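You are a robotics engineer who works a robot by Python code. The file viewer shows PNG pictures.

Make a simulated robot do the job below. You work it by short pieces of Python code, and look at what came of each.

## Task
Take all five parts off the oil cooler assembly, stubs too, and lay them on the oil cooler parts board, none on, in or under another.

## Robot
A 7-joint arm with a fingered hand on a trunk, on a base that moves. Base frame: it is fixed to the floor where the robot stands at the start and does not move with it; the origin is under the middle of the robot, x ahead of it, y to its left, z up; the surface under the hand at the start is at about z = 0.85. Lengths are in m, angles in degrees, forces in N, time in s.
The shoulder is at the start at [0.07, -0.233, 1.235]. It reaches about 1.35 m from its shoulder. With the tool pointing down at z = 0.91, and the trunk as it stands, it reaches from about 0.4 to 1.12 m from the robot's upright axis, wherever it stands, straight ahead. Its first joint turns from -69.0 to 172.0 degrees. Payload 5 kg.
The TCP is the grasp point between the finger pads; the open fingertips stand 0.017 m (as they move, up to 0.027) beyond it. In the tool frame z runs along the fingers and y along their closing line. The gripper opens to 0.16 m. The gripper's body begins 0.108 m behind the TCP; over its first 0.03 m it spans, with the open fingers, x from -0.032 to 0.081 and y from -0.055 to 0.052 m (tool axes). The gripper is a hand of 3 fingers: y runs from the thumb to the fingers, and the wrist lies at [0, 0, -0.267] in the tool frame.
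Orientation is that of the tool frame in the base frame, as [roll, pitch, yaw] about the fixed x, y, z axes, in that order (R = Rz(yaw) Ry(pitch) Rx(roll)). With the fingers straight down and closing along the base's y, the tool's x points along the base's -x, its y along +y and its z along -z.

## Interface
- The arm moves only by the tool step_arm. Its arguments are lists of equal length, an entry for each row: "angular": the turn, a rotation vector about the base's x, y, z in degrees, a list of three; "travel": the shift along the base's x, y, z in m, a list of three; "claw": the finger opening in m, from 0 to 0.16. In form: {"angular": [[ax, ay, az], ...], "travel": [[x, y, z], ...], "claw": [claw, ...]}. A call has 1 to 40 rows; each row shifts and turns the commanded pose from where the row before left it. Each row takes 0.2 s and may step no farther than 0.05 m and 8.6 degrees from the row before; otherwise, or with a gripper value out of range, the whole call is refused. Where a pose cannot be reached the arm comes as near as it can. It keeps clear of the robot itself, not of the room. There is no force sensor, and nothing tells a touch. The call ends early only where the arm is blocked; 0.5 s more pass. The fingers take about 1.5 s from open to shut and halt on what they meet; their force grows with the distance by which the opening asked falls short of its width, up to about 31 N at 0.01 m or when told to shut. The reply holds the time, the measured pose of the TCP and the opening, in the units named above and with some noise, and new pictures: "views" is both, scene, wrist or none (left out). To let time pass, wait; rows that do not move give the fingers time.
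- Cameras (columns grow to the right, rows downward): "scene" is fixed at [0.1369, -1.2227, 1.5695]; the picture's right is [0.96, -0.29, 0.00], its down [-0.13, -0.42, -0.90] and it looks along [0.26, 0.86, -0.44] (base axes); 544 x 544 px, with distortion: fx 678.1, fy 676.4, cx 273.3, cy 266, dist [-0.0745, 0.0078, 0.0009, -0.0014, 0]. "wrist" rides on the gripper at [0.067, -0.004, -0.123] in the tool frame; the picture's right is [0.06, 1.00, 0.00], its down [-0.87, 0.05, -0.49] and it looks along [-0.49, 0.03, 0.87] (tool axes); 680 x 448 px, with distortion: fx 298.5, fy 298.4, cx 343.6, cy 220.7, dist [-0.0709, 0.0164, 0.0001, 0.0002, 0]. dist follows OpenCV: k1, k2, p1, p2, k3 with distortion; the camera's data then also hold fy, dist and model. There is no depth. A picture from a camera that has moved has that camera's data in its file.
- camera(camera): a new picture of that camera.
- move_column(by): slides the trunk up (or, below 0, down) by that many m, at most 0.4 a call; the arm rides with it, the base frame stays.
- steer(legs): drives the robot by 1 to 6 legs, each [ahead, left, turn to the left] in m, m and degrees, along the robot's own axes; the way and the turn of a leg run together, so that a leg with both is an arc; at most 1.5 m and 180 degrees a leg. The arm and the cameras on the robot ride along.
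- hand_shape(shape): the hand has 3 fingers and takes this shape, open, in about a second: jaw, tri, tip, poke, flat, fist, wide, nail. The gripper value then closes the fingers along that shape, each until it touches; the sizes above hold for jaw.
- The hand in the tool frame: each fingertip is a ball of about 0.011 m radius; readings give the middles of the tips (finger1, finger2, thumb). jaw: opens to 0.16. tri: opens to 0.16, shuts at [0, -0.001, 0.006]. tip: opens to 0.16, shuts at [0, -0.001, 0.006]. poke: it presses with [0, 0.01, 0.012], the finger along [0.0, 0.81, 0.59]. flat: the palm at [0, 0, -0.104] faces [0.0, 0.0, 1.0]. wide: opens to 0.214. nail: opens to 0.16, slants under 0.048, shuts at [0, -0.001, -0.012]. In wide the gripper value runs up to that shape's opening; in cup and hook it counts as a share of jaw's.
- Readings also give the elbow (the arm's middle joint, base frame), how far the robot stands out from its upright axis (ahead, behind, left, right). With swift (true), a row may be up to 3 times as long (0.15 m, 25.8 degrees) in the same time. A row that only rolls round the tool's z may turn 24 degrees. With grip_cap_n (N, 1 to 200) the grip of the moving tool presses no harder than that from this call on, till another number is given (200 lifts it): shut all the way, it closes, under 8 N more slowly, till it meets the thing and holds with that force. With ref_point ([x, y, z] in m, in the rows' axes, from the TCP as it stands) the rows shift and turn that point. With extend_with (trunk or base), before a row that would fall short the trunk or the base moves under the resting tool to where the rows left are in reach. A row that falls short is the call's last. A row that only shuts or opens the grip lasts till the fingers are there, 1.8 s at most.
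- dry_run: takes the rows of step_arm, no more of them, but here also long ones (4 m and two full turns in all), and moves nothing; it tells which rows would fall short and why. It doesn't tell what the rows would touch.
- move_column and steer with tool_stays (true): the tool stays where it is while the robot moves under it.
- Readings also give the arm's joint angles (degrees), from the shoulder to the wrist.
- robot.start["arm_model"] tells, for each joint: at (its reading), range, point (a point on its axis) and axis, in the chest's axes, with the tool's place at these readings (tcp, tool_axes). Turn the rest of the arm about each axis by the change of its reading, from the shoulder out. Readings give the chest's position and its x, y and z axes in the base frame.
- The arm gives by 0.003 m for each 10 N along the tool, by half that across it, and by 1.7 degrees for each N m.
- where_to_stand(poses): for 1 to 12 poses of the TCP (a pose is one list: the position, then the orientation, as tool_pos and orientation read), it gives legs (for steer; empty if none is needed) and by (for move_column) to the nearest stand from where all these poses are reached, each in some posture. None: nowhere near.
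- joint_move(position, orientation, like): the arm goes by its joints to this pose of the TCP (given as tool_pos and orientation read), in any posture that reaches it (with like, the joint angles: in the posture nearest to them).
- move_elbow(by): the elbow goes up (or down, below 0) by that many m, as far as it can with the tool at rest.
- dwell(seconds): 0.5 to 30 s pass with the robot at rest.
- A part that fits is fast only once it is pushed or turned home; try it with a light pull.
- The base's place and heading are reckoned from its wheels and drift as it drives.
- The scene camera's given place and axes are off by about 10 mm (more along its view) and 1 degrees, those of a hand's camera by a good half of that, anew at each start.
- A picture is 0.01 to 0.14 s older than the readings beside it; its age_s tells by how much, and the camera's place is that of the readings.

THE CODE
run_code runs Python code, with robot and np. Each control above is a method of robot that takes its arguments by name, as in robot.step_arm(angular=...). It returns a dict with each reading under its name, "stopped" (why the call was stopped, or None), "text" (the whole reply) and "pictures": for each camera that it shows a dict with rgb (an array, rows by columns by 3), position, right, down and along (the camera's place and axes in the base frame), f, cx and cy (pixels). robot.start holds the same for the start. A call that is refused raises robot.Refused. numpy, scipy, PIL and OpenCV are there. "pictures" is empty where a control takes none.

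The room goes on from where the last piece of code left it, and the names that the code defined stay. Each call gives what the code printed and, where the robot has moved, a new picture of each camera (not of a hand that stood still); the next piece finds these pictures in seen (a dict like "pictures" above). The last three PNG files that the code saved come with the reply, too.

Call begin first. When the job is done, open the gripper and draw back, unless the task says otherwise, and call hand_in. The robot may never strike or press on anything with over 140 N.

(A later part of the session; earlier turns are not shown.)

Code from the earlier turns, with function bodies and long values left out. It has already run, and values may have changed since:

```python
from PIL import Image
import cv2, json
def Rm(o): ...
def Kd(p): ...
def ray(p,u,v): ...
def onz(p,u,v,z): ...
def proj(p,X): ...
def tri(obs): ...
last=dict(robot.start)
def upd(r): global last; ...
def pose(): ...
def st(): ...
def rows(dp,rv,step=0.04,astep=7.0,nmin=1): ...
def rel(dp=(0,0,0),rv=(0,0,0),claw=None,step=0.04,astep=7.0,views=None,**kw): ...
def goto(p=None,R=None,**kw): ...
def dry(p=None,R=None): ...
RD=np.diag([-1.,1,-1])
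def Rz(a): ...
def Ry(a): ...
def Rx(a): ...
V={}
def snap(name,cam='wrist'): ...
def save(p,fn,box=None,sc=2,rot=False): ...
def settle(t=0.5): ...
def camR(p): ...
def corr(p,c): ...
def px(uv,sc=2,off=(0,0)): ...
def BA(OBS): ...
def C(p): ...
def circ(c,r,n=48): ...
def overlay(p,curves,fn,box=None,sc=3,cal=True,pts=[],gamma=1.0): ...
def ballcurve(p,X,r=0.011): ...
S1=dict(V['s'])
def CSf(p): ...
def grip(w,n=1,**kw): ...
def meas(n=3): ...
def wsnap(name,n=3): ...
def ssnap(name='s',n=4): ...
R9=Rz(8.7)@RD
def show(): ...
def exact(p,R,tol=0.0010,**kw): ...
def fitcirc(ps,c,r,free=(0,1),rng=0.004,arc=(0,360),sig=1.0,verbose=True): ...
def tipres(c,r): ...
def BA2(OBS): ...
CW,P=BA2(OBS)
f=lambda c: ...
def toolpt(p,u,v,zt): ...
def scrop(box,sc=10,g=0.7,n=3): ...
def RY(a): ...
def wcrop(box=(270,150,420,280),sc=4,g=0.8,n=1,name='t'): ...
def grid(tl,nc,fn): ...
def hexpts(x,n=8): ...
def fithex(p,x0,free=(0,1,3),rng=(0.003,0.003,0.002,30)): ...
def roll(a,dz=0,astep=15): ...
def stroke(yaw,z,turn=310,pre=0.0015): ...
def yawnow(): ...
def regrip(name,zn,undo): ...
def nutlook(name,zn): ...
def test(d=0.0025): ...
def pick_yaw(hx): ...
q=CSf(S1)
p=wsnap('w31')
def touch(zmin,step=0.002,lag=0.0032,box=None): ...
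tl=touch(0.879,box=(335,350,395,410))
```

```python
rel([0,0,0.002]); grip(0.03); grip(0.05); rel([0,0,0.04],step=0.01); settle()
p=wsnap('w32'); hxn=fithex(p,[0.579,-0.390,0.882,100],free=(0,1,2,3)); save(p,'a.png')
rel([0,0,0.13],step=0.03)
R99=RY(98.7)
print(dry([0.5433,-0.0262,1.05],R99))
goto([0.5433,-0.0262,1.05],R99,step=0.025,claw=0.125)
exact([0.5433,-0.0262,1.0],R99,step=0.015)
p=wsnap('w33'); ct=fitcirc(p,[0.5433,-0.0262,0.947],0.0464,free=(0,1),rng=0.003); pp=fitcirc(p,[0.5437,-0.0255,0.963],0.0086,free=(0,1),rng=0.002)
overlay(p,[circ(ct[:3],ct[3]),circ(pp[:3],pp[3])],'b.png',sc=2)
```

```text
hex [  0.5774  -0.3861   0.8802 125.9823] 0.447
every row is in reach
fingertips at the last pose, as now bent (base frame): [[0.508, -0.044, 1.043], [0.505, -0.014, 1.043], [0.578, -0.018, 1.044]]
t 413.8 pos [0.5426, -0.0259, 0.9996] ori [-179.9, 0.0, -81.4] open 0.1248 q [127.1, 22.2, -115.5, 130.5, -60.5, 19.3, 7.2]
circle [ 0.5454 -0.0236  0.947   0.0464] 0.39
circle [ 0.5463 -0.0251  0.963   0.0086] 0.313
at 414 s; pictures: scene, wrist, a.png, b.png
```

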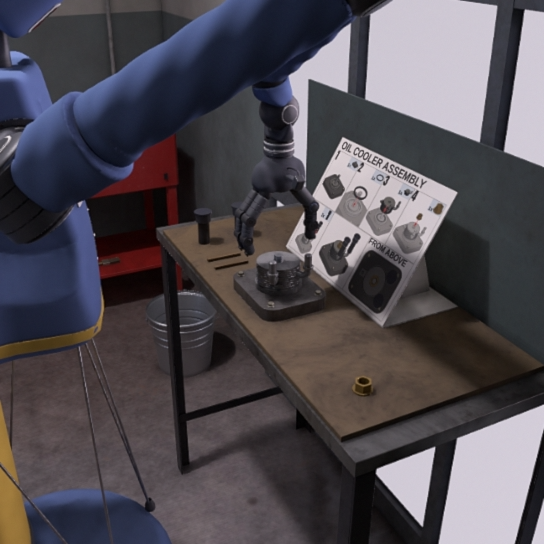

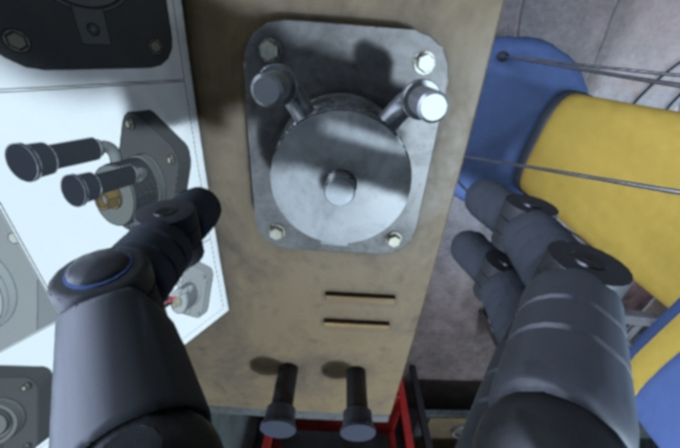

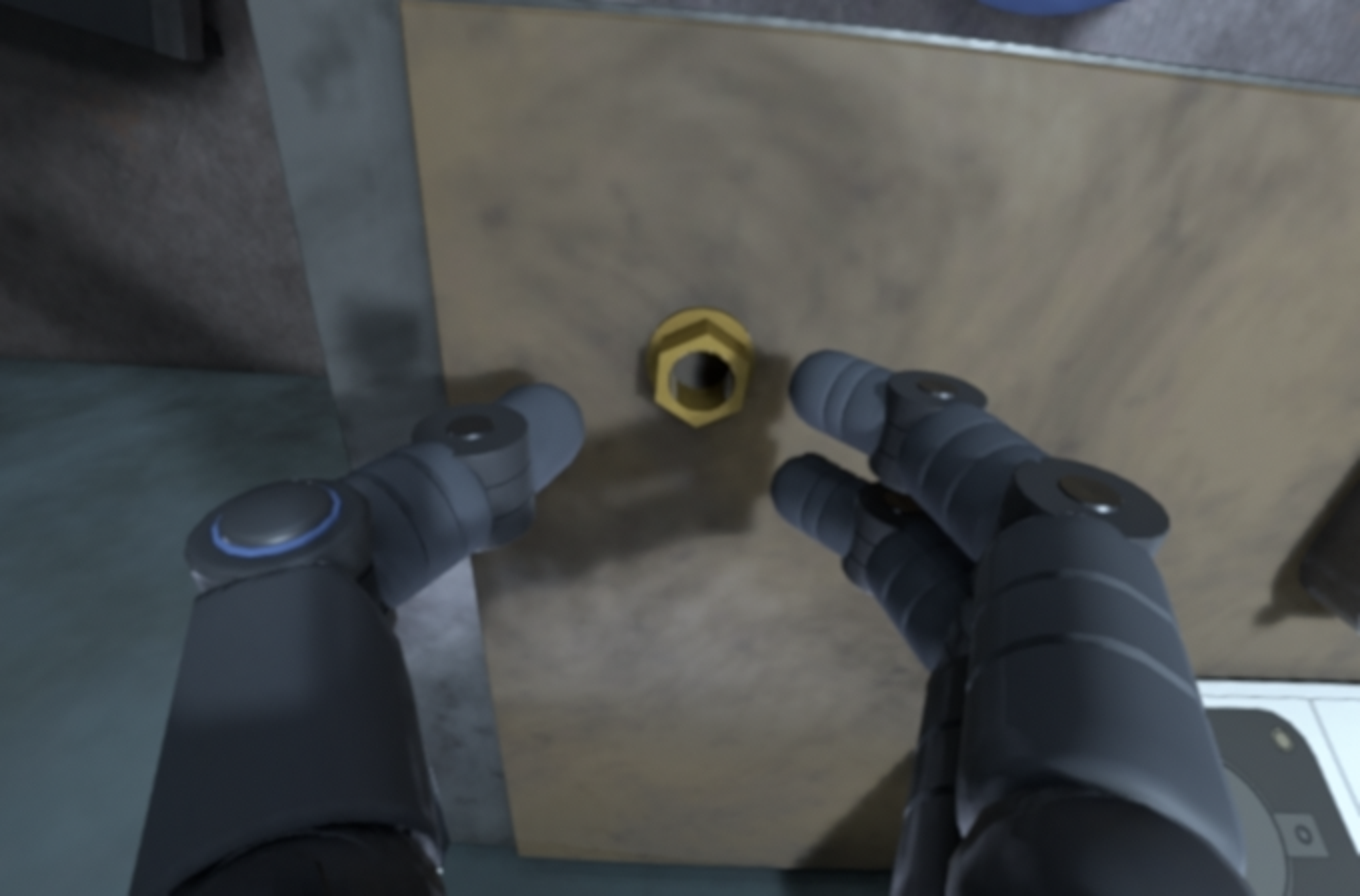

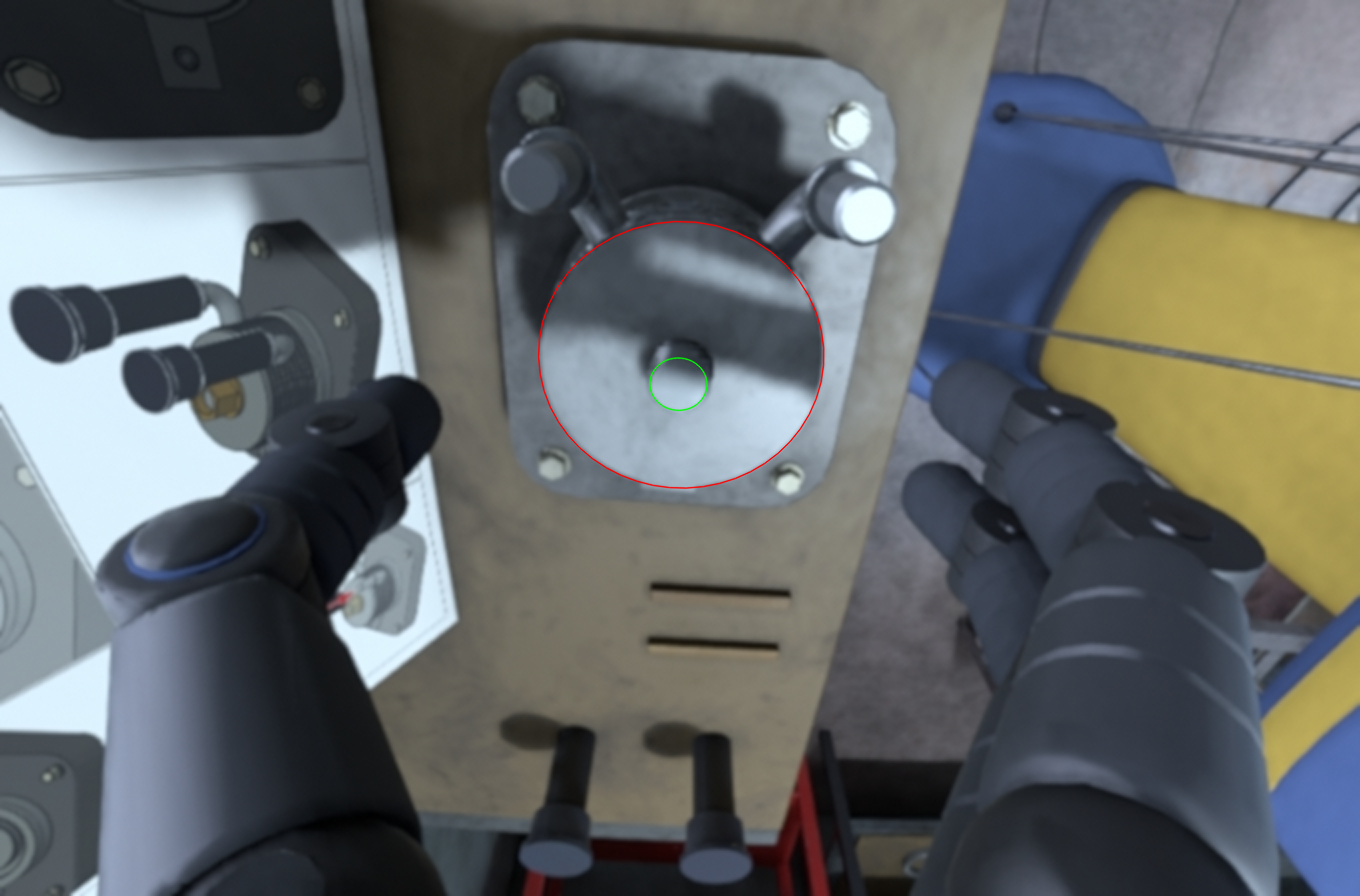

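```python
exact([0.5452,-0.0252,0.931],R99,step=0.012)
p=wsnap('w34'); ct=fitcirc(p,[0.5454,-0.0236,0.947],0.0464,free=(0,1),rng=0.003)
grip(0.098); grip(0.078); settle(); st(); print(last['fingertips'])
p=wsnap('w35'); save(p,'a.png')
tl=[scrop((225,200,345,325),sc=6)]
p0,_=pose(); tot=0
for i in range(3):
    rel([0,0,0.005],step=0.0025); tot+=0.005; settle()
    print(round(tot,4),np.array(last['tool_pos'])-p0,last['orientation'],last['opening'],last['fingertips'])
    if tot-(last['tool_pos'][2]-p0[2])>0.007: break
tl.append(scrop((225,200,345,325),sc=6)); grid(tl,2,'b.png')
```

```text
t 416.0 pos [0.5458, -0.0254, 0.9317] ori [180.0, 0.0, -81.3] open 0.1248 q [121.5, 20.5, -119.1, 130.0, -58.8, 12.1, 6.7]
circle [ 0.5442 -0.0244  0.947   0.0464] 0.361
t 418.9 pos [0.547, -0.0259, 0.9306] ori [180.0, 0.0, -81.3] open 0.0834 q [121.5, 20.5, -119.1, 130.0, -58.8, 12.0, 6.7]
[[0.0145, 0.0529, 0.0055], [-0.0152, 0.0539, 0.0053], [0.0002, -0.0519, 0.0057]]
0.005 [-0.0004 -0.0004  0.0034] [180.0, 0.0, -81.4] 0.0839 [[0.0159, 0.0542, 0.0066], [-0.0147, 0.0549, 0.0068], [0.0002, -0.0519, 0.0057]]
0.01 [0.0003 0.0004 0.0105] [180.0, 0.0, -81.4] 0.084 [[0.0159, 0.0542, 0.0066], [-0.0144, 0.0538, 0.0065], [0.0, -0.0527, 0.0044]]
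0.015 [-0.0015 -0.0006  0.0133] [180.0, 0.0, -81.4] 0.0839 [[0.0159, 0.0542, 0.0066], [-0.0144, 0.0538, 0.0065], [0.0, -0.0527, 0.0044]]
at 423 s; pictures: scene, wrist, a.png, b.png
```

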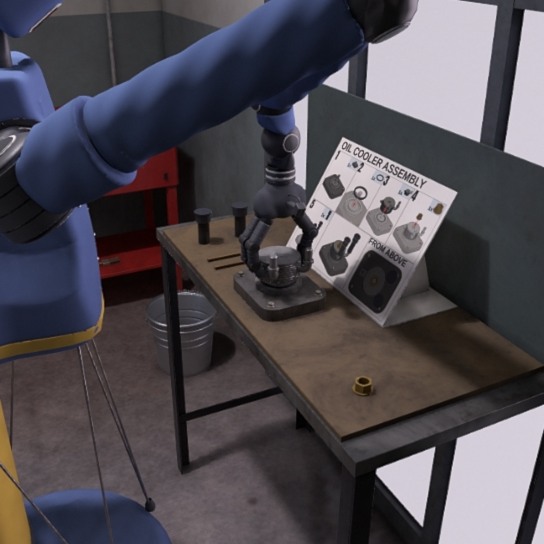

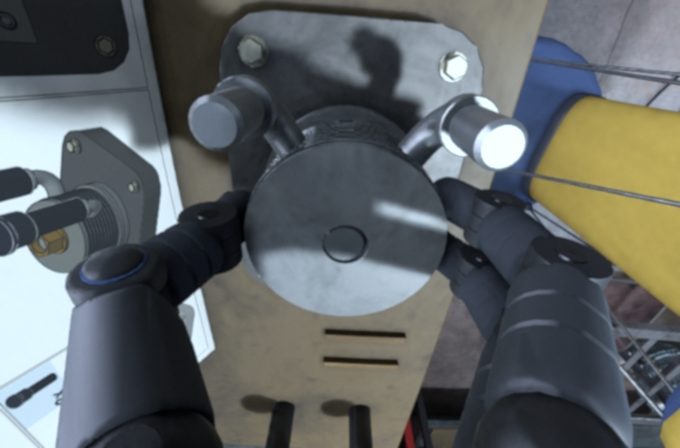

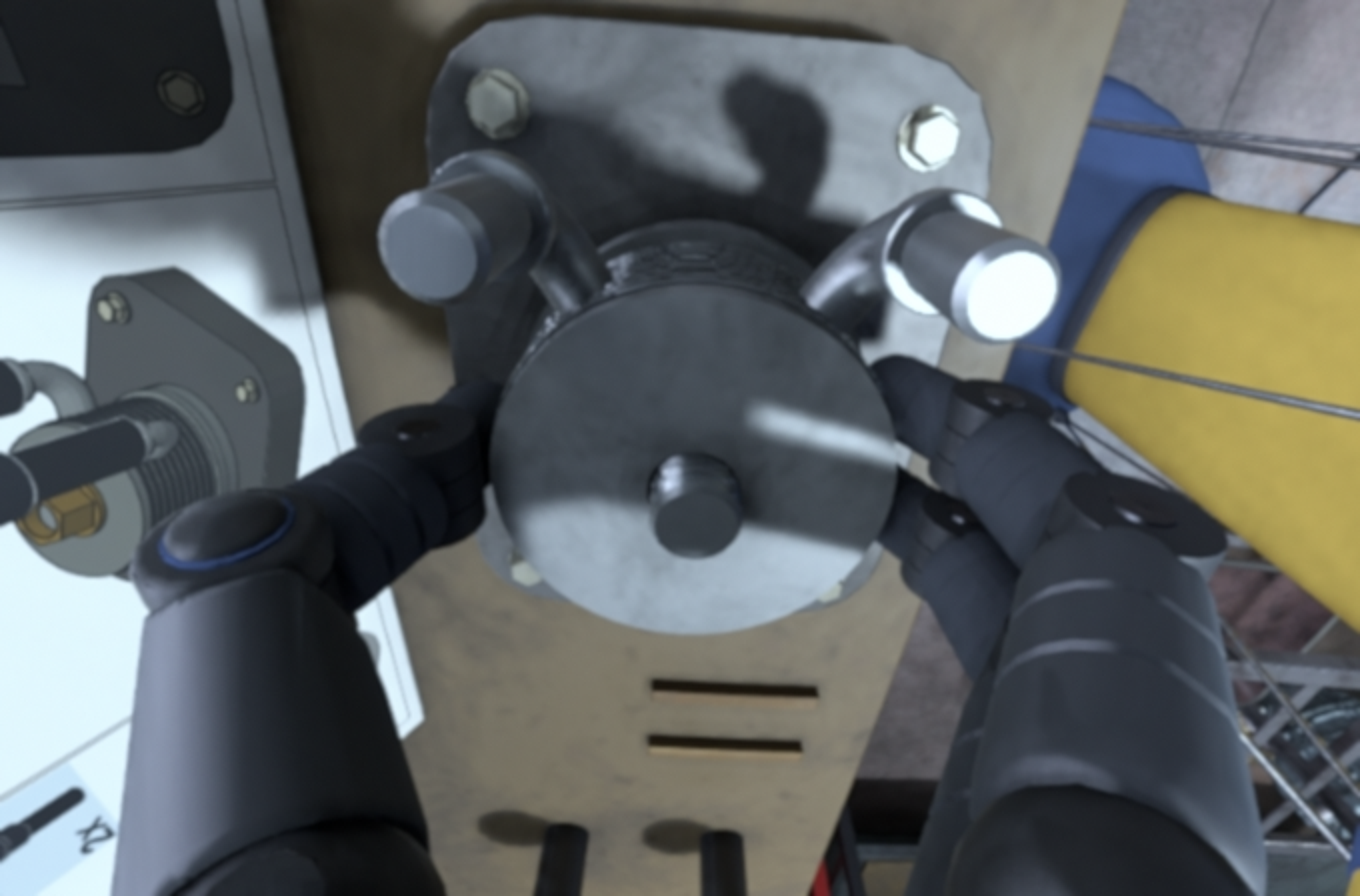

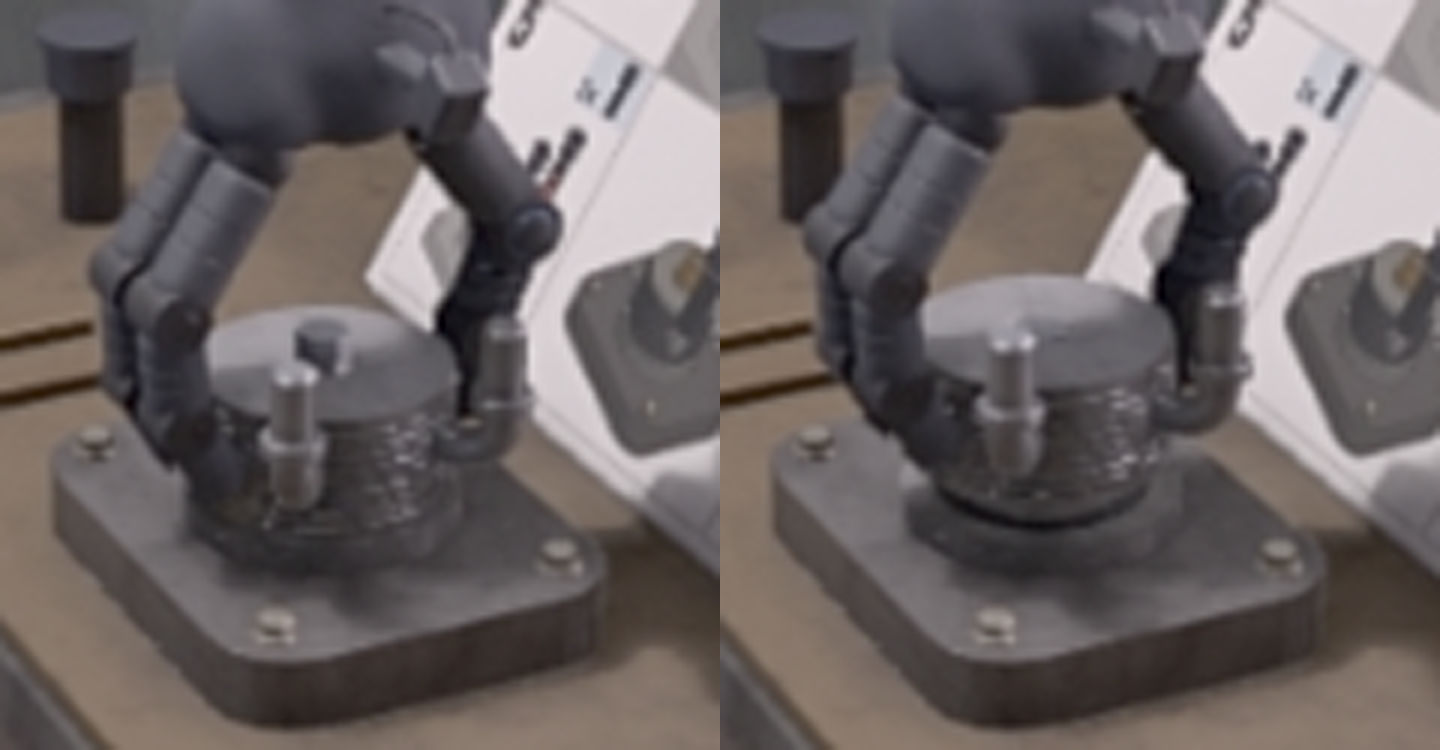

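```python
tl=[]
for i in range(6):
    pc,_=pose(); dxy=np.clip(0.4*(np.array([0.5462,-0.0256])-pc[:2]),-0.0006,0.0006)
    rel([*dxy,0.012],step=0.003); tot+=0.012; settle()
    print(round(tot,4),np.array(last['tool_pos'])-p0,last['orientation'],last['opening'],last['fingertips'])
    if i%2==1: tl.append(scrop((225,190,345,325),sc=4))
    if tot-(last['tool_pos'][2]-p0[2])>0.007: break
tl.append(scrop((225,190,345,325),sc=4)); grid(tl,2,'b.png')
```

```text
0.027 [-0.0011  0.0009  0.0262] [180.0, 0.0, -81.4] 0.0839 [[0.0159, 0.0542, 0.0066], [-0.0144, 0.0538, 0.0065], [0.0, -0.0527, 0.0044]]
0.039 [-0.0008  0.0006  0.0384] [180.0, 0.0, -81.3] 0.0839 [[0.0159, 0.0542, 0.0066], [-0.0144, 0.0538, 0.0065], [0.0, -0.0527, 0.0044]]
0.051 [0.0002 0.0009 0.0503] [180.0, 0.0, -81.3] 0.0839 [[0.0159, 0.0542, 0.0066], [-0.0144, 0.0538, 0.0065], [0.0, -0.0527, 0.0044]]
0.063 [-0.0014  0.0022  0.0622] [180.0, 0.1, -81.4] 0.0839 [[0.0159, 0.0542, 0.0066], [-0.0144, 0.0538, 0.0065], [0.0, -0.0527, 0.0044]]
0.075 [-0.0019  0.0002  0.0751] [180.0, 0.1, -81.4] 0.0839 [[0.0159, 0.0542, 0.0066], [-0.0144, 0.0538, 0.0065], [0.0, -0.0527, 0.0044]]
0.087 [-0.0028 -0.0007  0.0867] [180.0, 0.1, -81.4] 0.0839 [[0.0159, 0.0542, 0.0066], [-0.0144, 0.0538, 0.0065], [0.0, -0.0527, 0.0044]]
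at 434 s; pictures: scene, wrist, b.png
```

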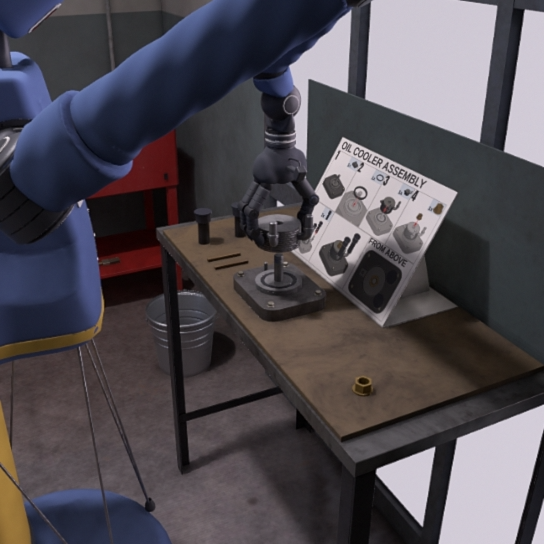

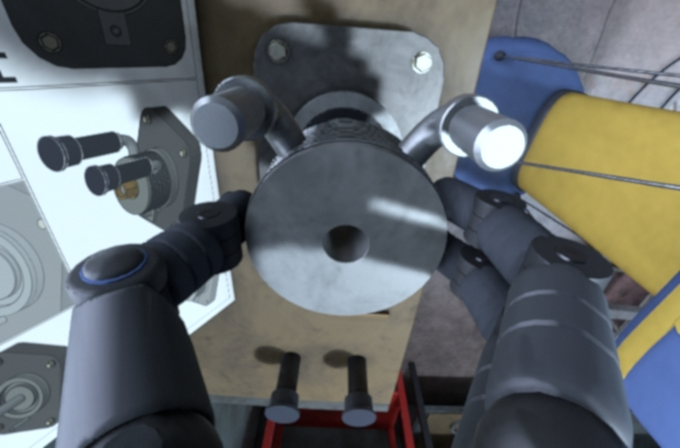

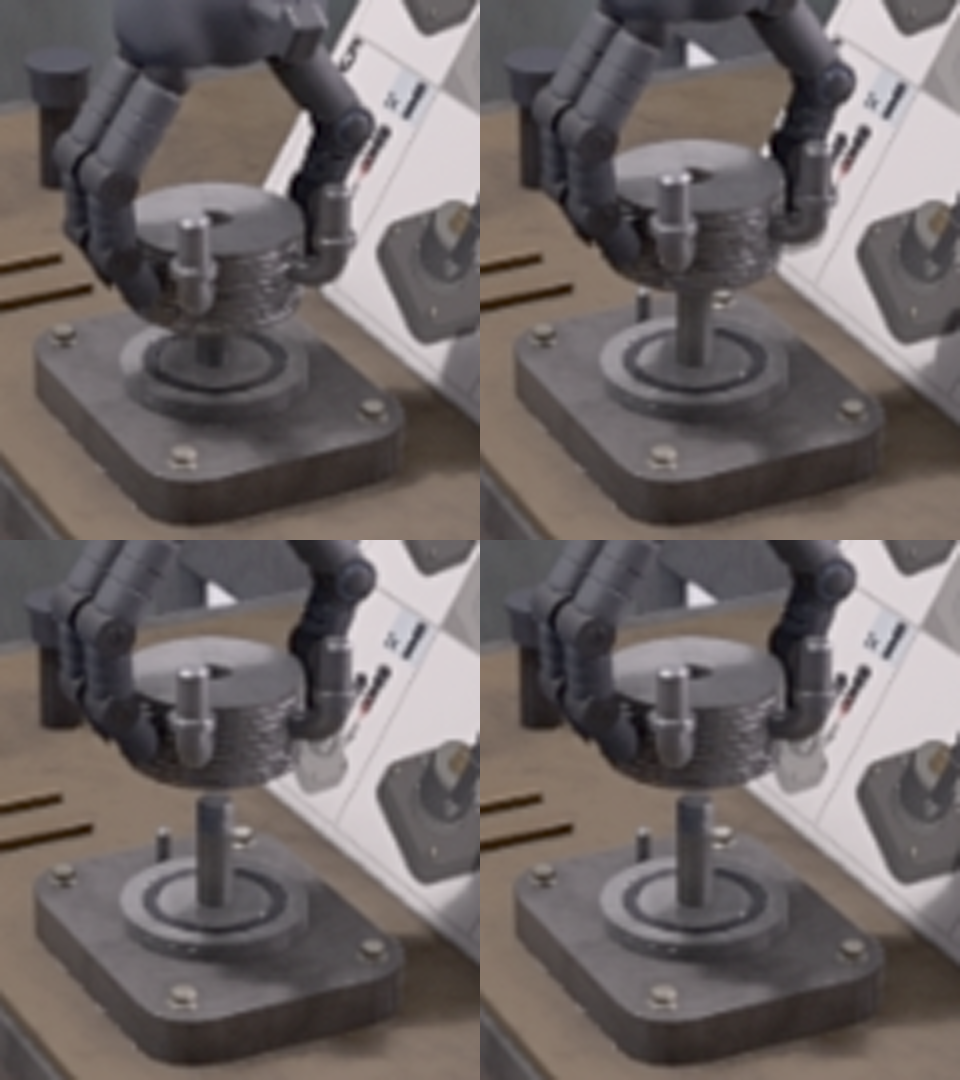

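```python
rel([0,0,0.012],step=0.004)
goto([0.570,-0.250,1.03],R99,step=0.012); settle(); st()
exact([0.570,-0.250,0.93],R99,step=0.01)
p=wsnap('w36'); save(p,'a.png')
exact([0.570,-0.250,0.903],R99,step=0.005)
tl=touch(0.886,box=(285,290,385,380),lag=0.0025)
grid([cv2.resize(t,(400,360)) for t in tl],4,'b.png')
```

```text
t 439.7 pos [0.5711, -0.252, 1.0302] ori [179.6, -0.2, -80.9] open 0.0838 q [136.2, 45.3, -126.8, 131.8, -68.8, 22.0, -18.9]
t 448.0 pos [0.5724, -0.2498, 0.9297] ori [179.9, 0.2, -81.0] open 0.0838 q [124.6, 46.2, -126.4, 132.3, -67.2, 10.7, -18.3]
t 451.3 pos [0.5697, -0.2503, 0.9024] ori [-179.8, 0.1, -81.6] open 0.0838 q [122.0, 46.0, -127.3, 132.5, -66.0, 7.0, -17.6]
cmd 0.9004 [0.5698, -0.2506, 0.9006] [-179.8, 0.1, -81.6] 0.0838 [0.0066, 0.0065, 0.0054]
cmd 0.8984 [0.5698, -0.2503, 0.8996] [-179.8, 0.1, -81.6] 0.0838 [0.0066, 0.0065, 0.0054]
cmd 0.8964 [0.5703, -0.2503, 0.8971] [-179.8, 0.1, -81.6] 0.0838 [0.0066, 0.0065, 0.0054]
cmd 0.8944 [0.5704, -0.2505, 0.8946] [-179.8, 0.0, -81.6] 0.0838 [0.0066, 0.0065, 0.0054]
cmd 0.8924 [0.5704, -0.2517, 0.8929] [-179.8, 0.1, -81.6] 0.0838 [0.0066, 0.0065, 0.0054]
cmd 0.8904 [0.57, -0.2519, 0.8928] [-179.9, 0.1, -81.6] 0.0838 [0.0066, 0.0065, 0.0045]
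cmd 0.8884 [0.5699, -0.2518, 0.8925] [179.9, 0.1, -81.5] 0.0834 [0.0066, 0.0065, 0.0047]
touch
at 459 s; pictures: scene, wrist, a.png, b.png
```

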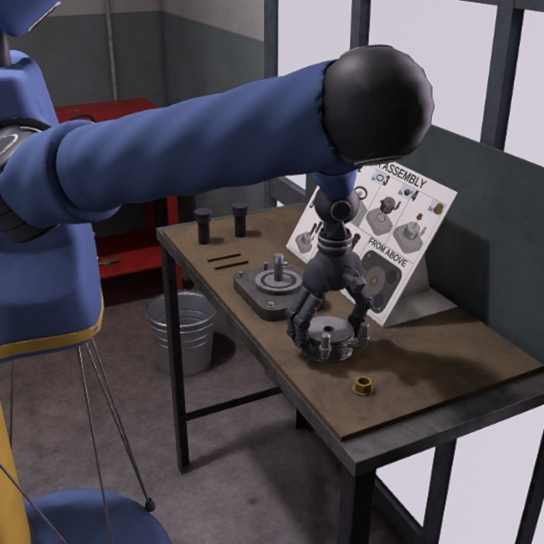

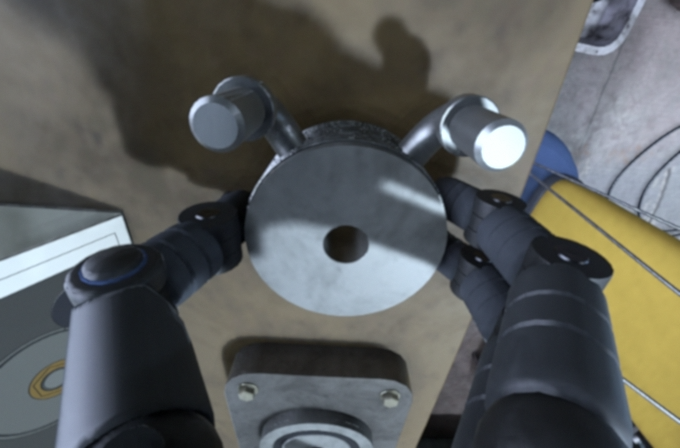

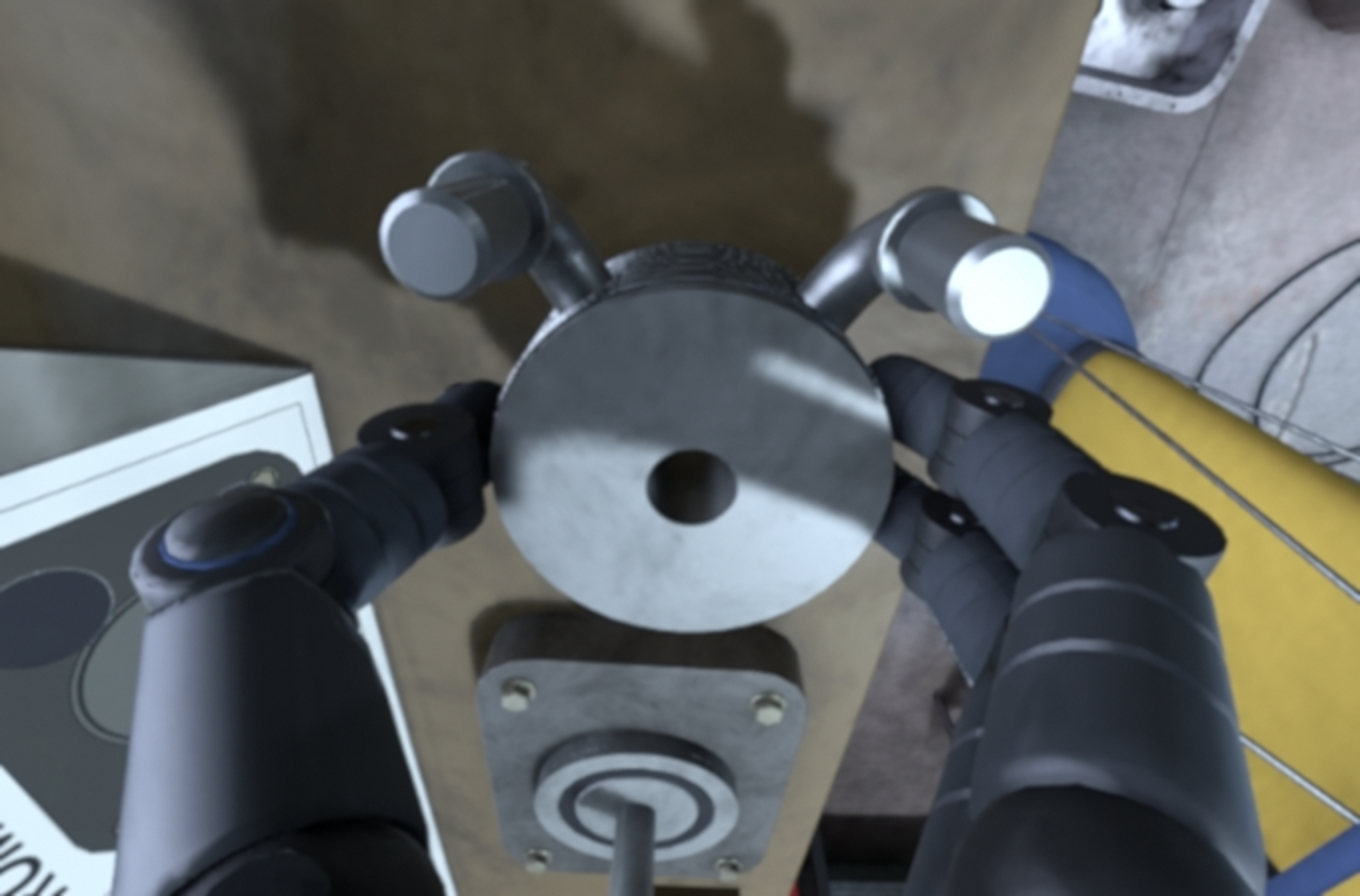

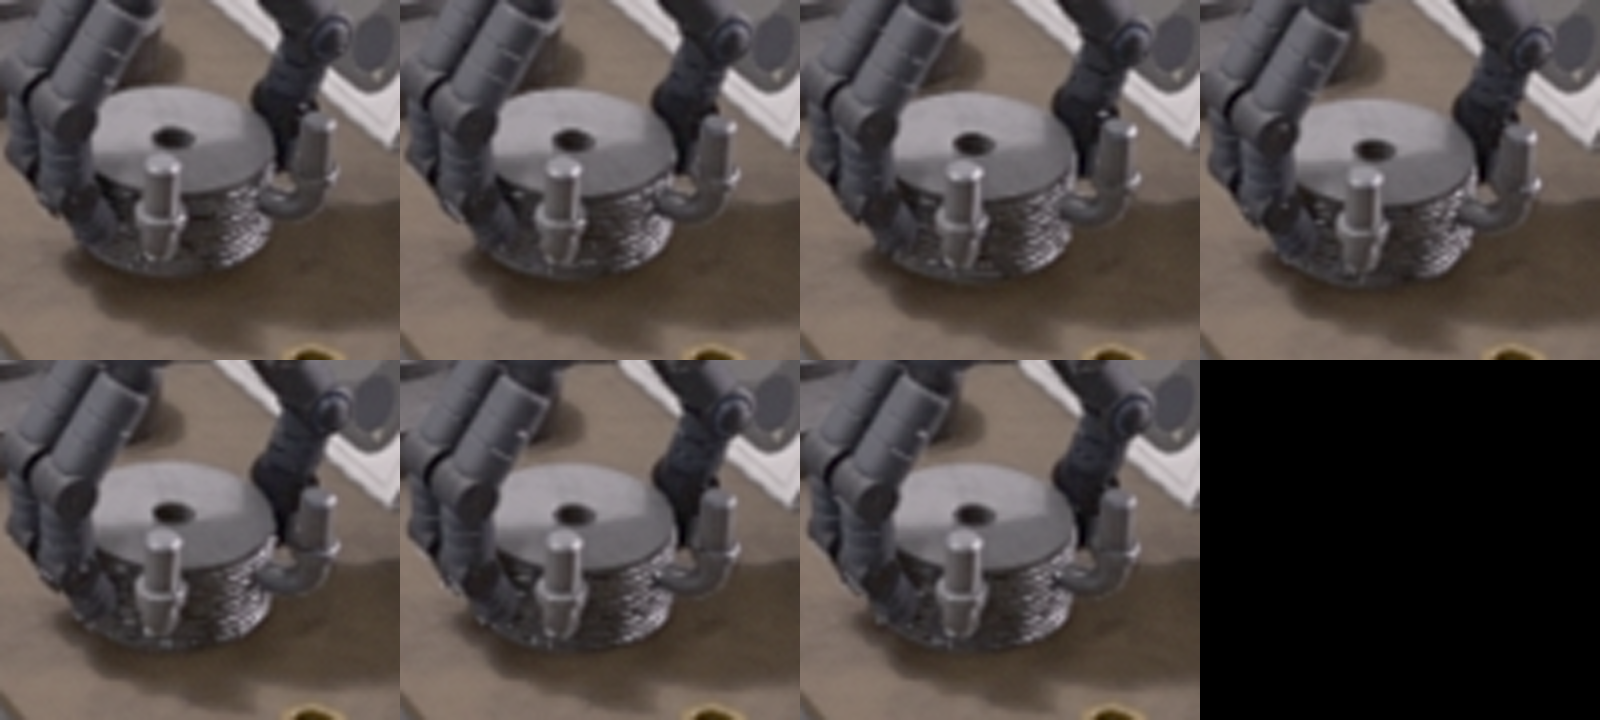

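```python
rel([0,0,0.0025]); grip(0.098); grip(0.12); rel([0,0,0.12],step=0.015); settle()
p=wsnap('w37'); save(p,'a.png',sc=1.5)
goto([0.545,-0.025,1.02],R99,step=0.025,claw=0.11)
exact([0.545,-0.025,0.965],R99,step=0.012); p=wsnap('r1',4)
overlay(p,[],'b.png',box=(250,80,440,250),sc=7,gamma=0.8)
Image.fromarray(scrop((240,240,325,310),sc=14,n=8)).save('c.png')
```

```text
t 470.4 pos [0.5451, -0.025, 0.9648] ori [179.9, 0.1, -81.0] open 0.1104 q [120.7, 22.8, -113.2, 130.1, -64.1, 14.9, 6.1]
at 470 s; pictures: scene, wrist, a.png, b.png, c.png
```

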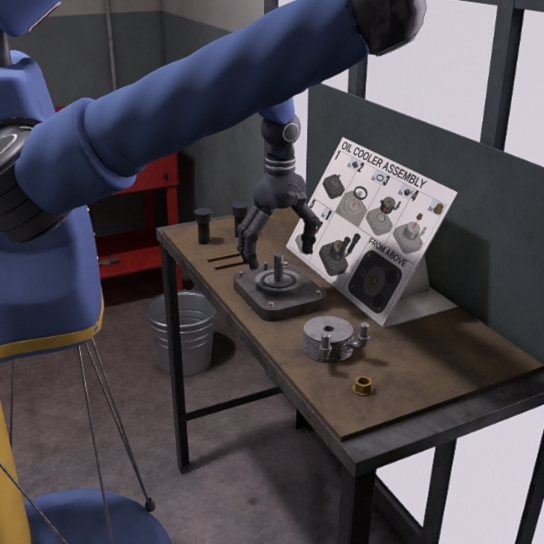

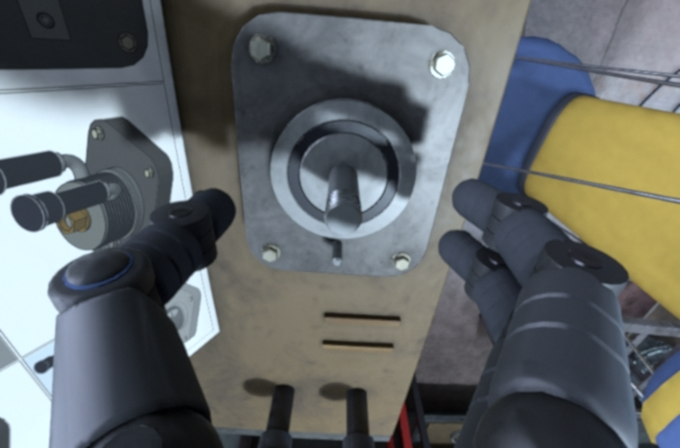

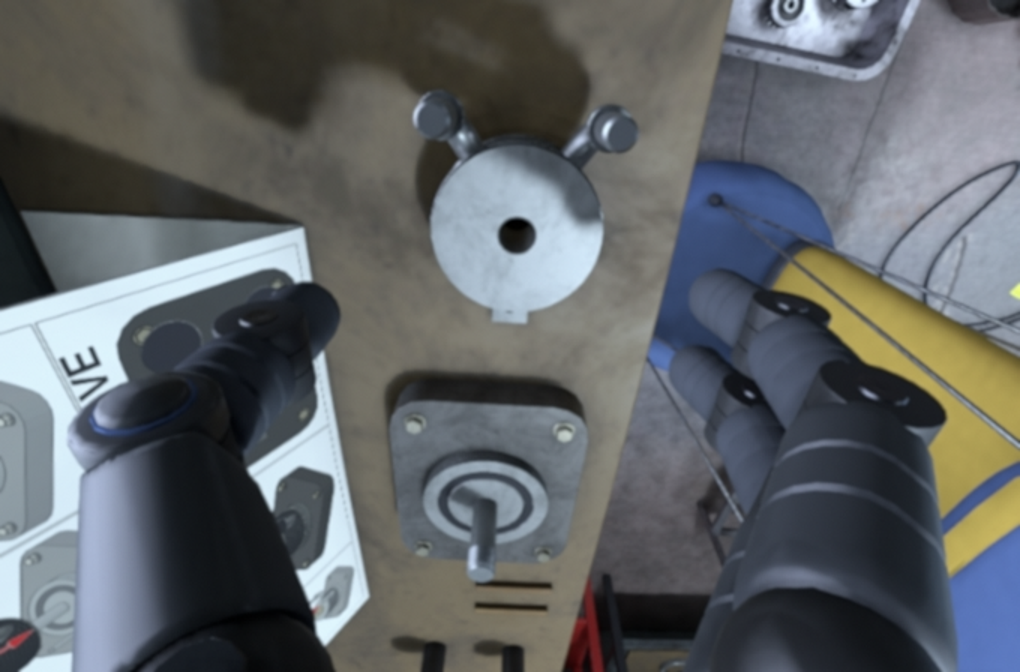

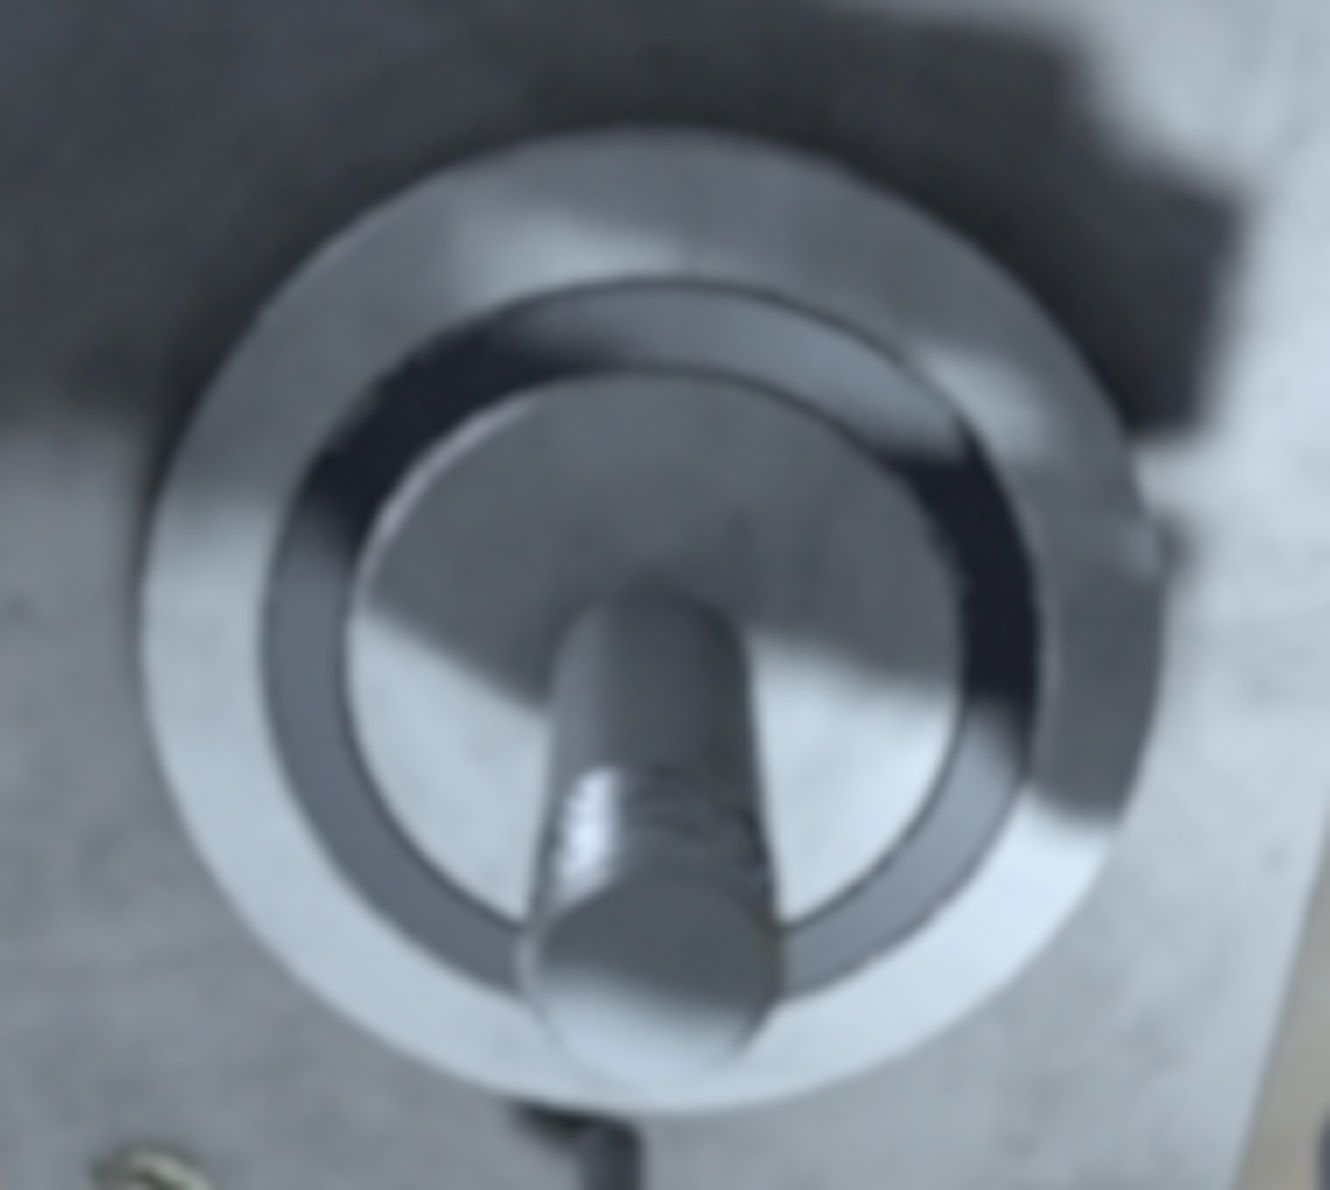

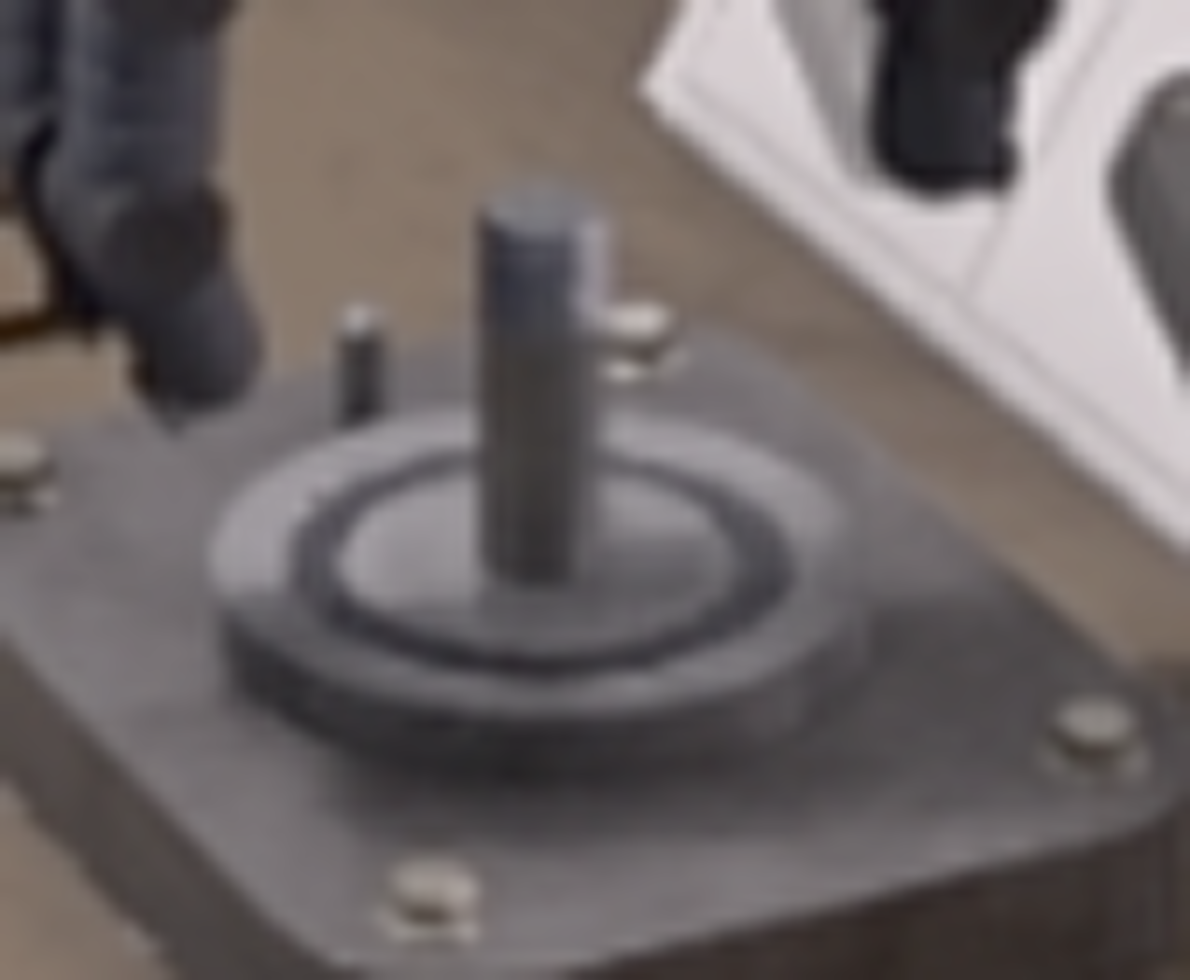

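```python
rel([0,0,0.04],step=0.015)
goto([0.545,-0.025,1.005],R9,step=0.02)
exact([0.545,-0.025,0.94],R9,step=0.012); p=wsnap('r2',4)
overlay(p,[],'a.png',box=(245,90,445,270),sc=7,gamma=0.8)
rel([0,0,0.05],step=0.015)
goto([0.44,-0.04,0.99],R9,step=0.02)
Rt=Rz(8.7)@Ry(-35)@RD
print(dry([0.45,-0.04,0.95],Rt))
```

```text
t 479.4 pos [0.5448, -0.0248, 0.9404] ori [179.8, -0.2, -171.4] open 0.1104 q [116.4, 23.2, -111.5, 130.1, -66.6, 12.0, 96.1]
would fall short: row 1, 2, 3, 4, 5 (row 1: joint 4 at its end (1 is at the shoulder); short by 0.007 m and 6.0 degrees; the last pose is in reach with the trunk moved by 0.25 m; with extend_with the robot looks for a place from which the rows are in reach)
fingertips at the last pose, as now bent (base frame): [[0.43, 0.023, 0.934], [0.454, 0.026, 0.952], [0.461, -0.106, 0.945]]
at 482 s; pictures: scene, wrist, a.png
```

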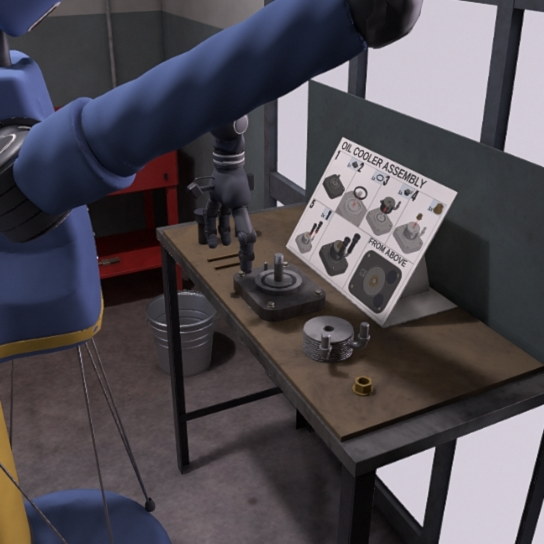

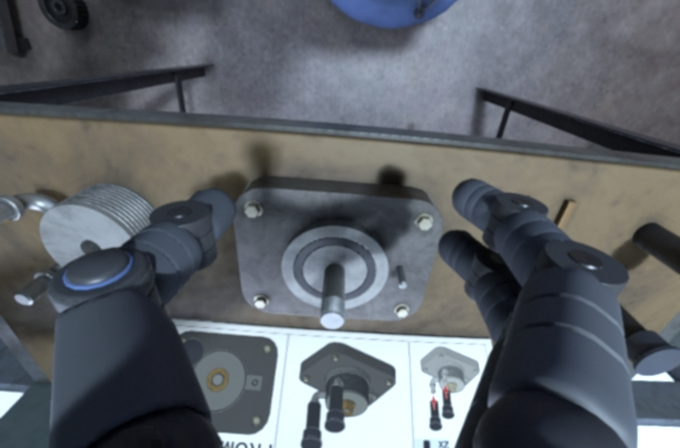

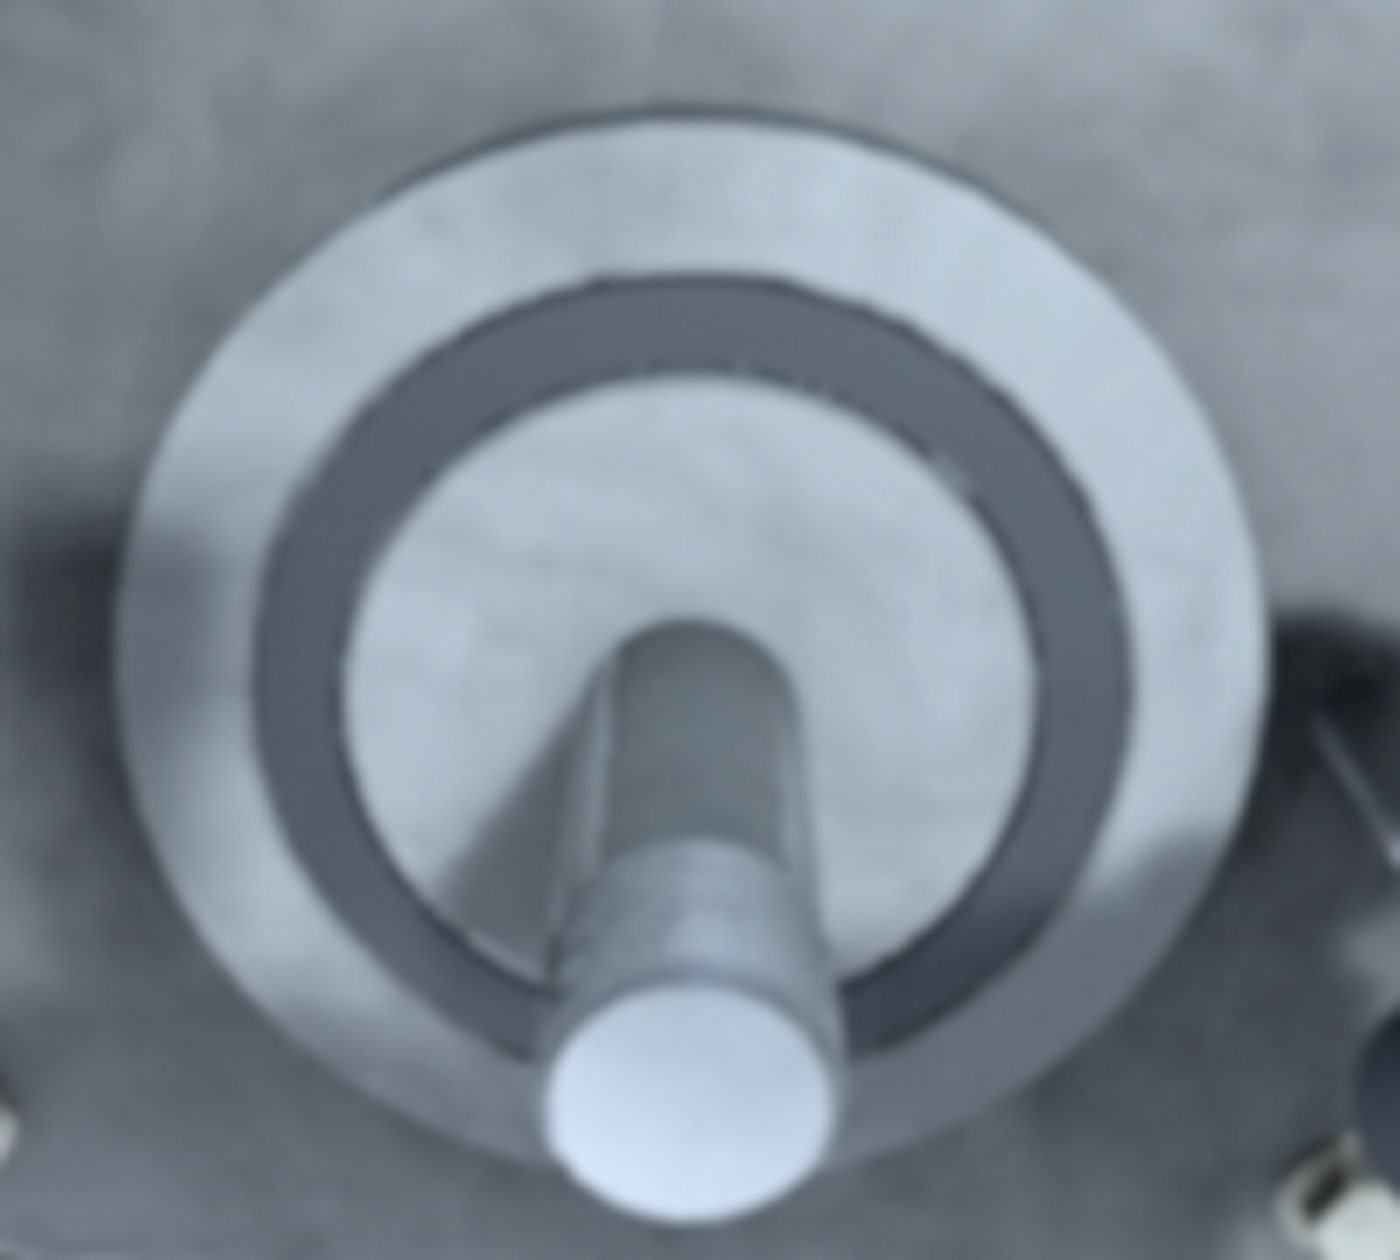

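```python
st()
print(dry([0.45,-0.04,0.93],R9))
goto([0.45,-0.04,0.93],R9,step=0.015); settle(); st()
p=wsnap('r3',6)
ps=[V[k] for k in ('r1','r2','r3')]
bs=fitcirc(ps,[0.5445,-0.025,0.901],0.048,free=(0,1,2,3),rng=0.002)
for k in ('r1','r2','r3'):
    print(k)
    b_=fitcirc(V[k],bs[:3],bs[3],free=(0,1,3),rng=0.0015)
    ro=fitcirc(V[k],bs[:3],0.0365,free=(0,1,3),rng=0.0015)
    ri=fitcirc(V[k],bs[:3],0.029,free=(0,1,3),rng=0.0015)
uv=proj(C(p),bs[:3])[0].astype(int)
box=(uv[0]-80,uv[1]-60,uv[0]+80,uv[1]+60)
overlay(p,[],'a.png',box=box,sc=9,gamma=0.8)
overlay(p,[circ(b_[:3],b_[3]),circ(b_[:3],0.0365),circ(b_[:3],0.029)],'b.png',box=box,sc=9,gamma=0.8)
```

```text
t 482.2 pos [0.4397, -0.0395, 0.9909] ori [-179.6, 0.4, -171.0] open 0.1104 q [121.6, 23.7, -104.7, 143.4, -66.7, 15.7, 110.1]
every row is in reach
fingertips at the last pose, as now bent (base frame): [[0.423, 0.022, 0.922], [0.453, 0.026, 0.923], [0.458, -0.107, 0.924]]
t 484.1 pos [0.4489, -0.0404, 0.9293] ori [179.8, -0.2, -171.3] open 0.1104 q [115.7, 23.0, -108.9, 142.0, -66.4, 8.2, 108.1]
circle [ 0.5457 -0.0242  0.8996  0.0506] 1.351
r1
circle [ 0.5463 -0.023   0.8996  0.0506] 0.486
circle [ 0.5463 -0.0225  0.8996  0.0389] 0.493
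circle [ 0.5464 -0.0237  0.8996  0.0305] 0.501
r2
circle [ 0.5454 -0.0247  0.8996  0.0506] 0.478
circle [ 0.5451 -0.0246  0.8996  0.039 ] 0.492
circle [ 0.5452 -0.0248  0.8996  0.0304] 0.54
r3
circle [ 0.5457 -0.0246  0.8996  0.0506] 0.501
circle [ 0.5458 -0.0248  0.8996  0.0393] 0.448
circle [ 0.546  -0.0244  0.8996  0.0299] 0.462
at 484 s; pictures: scene, wrist, a.png, b.png
```

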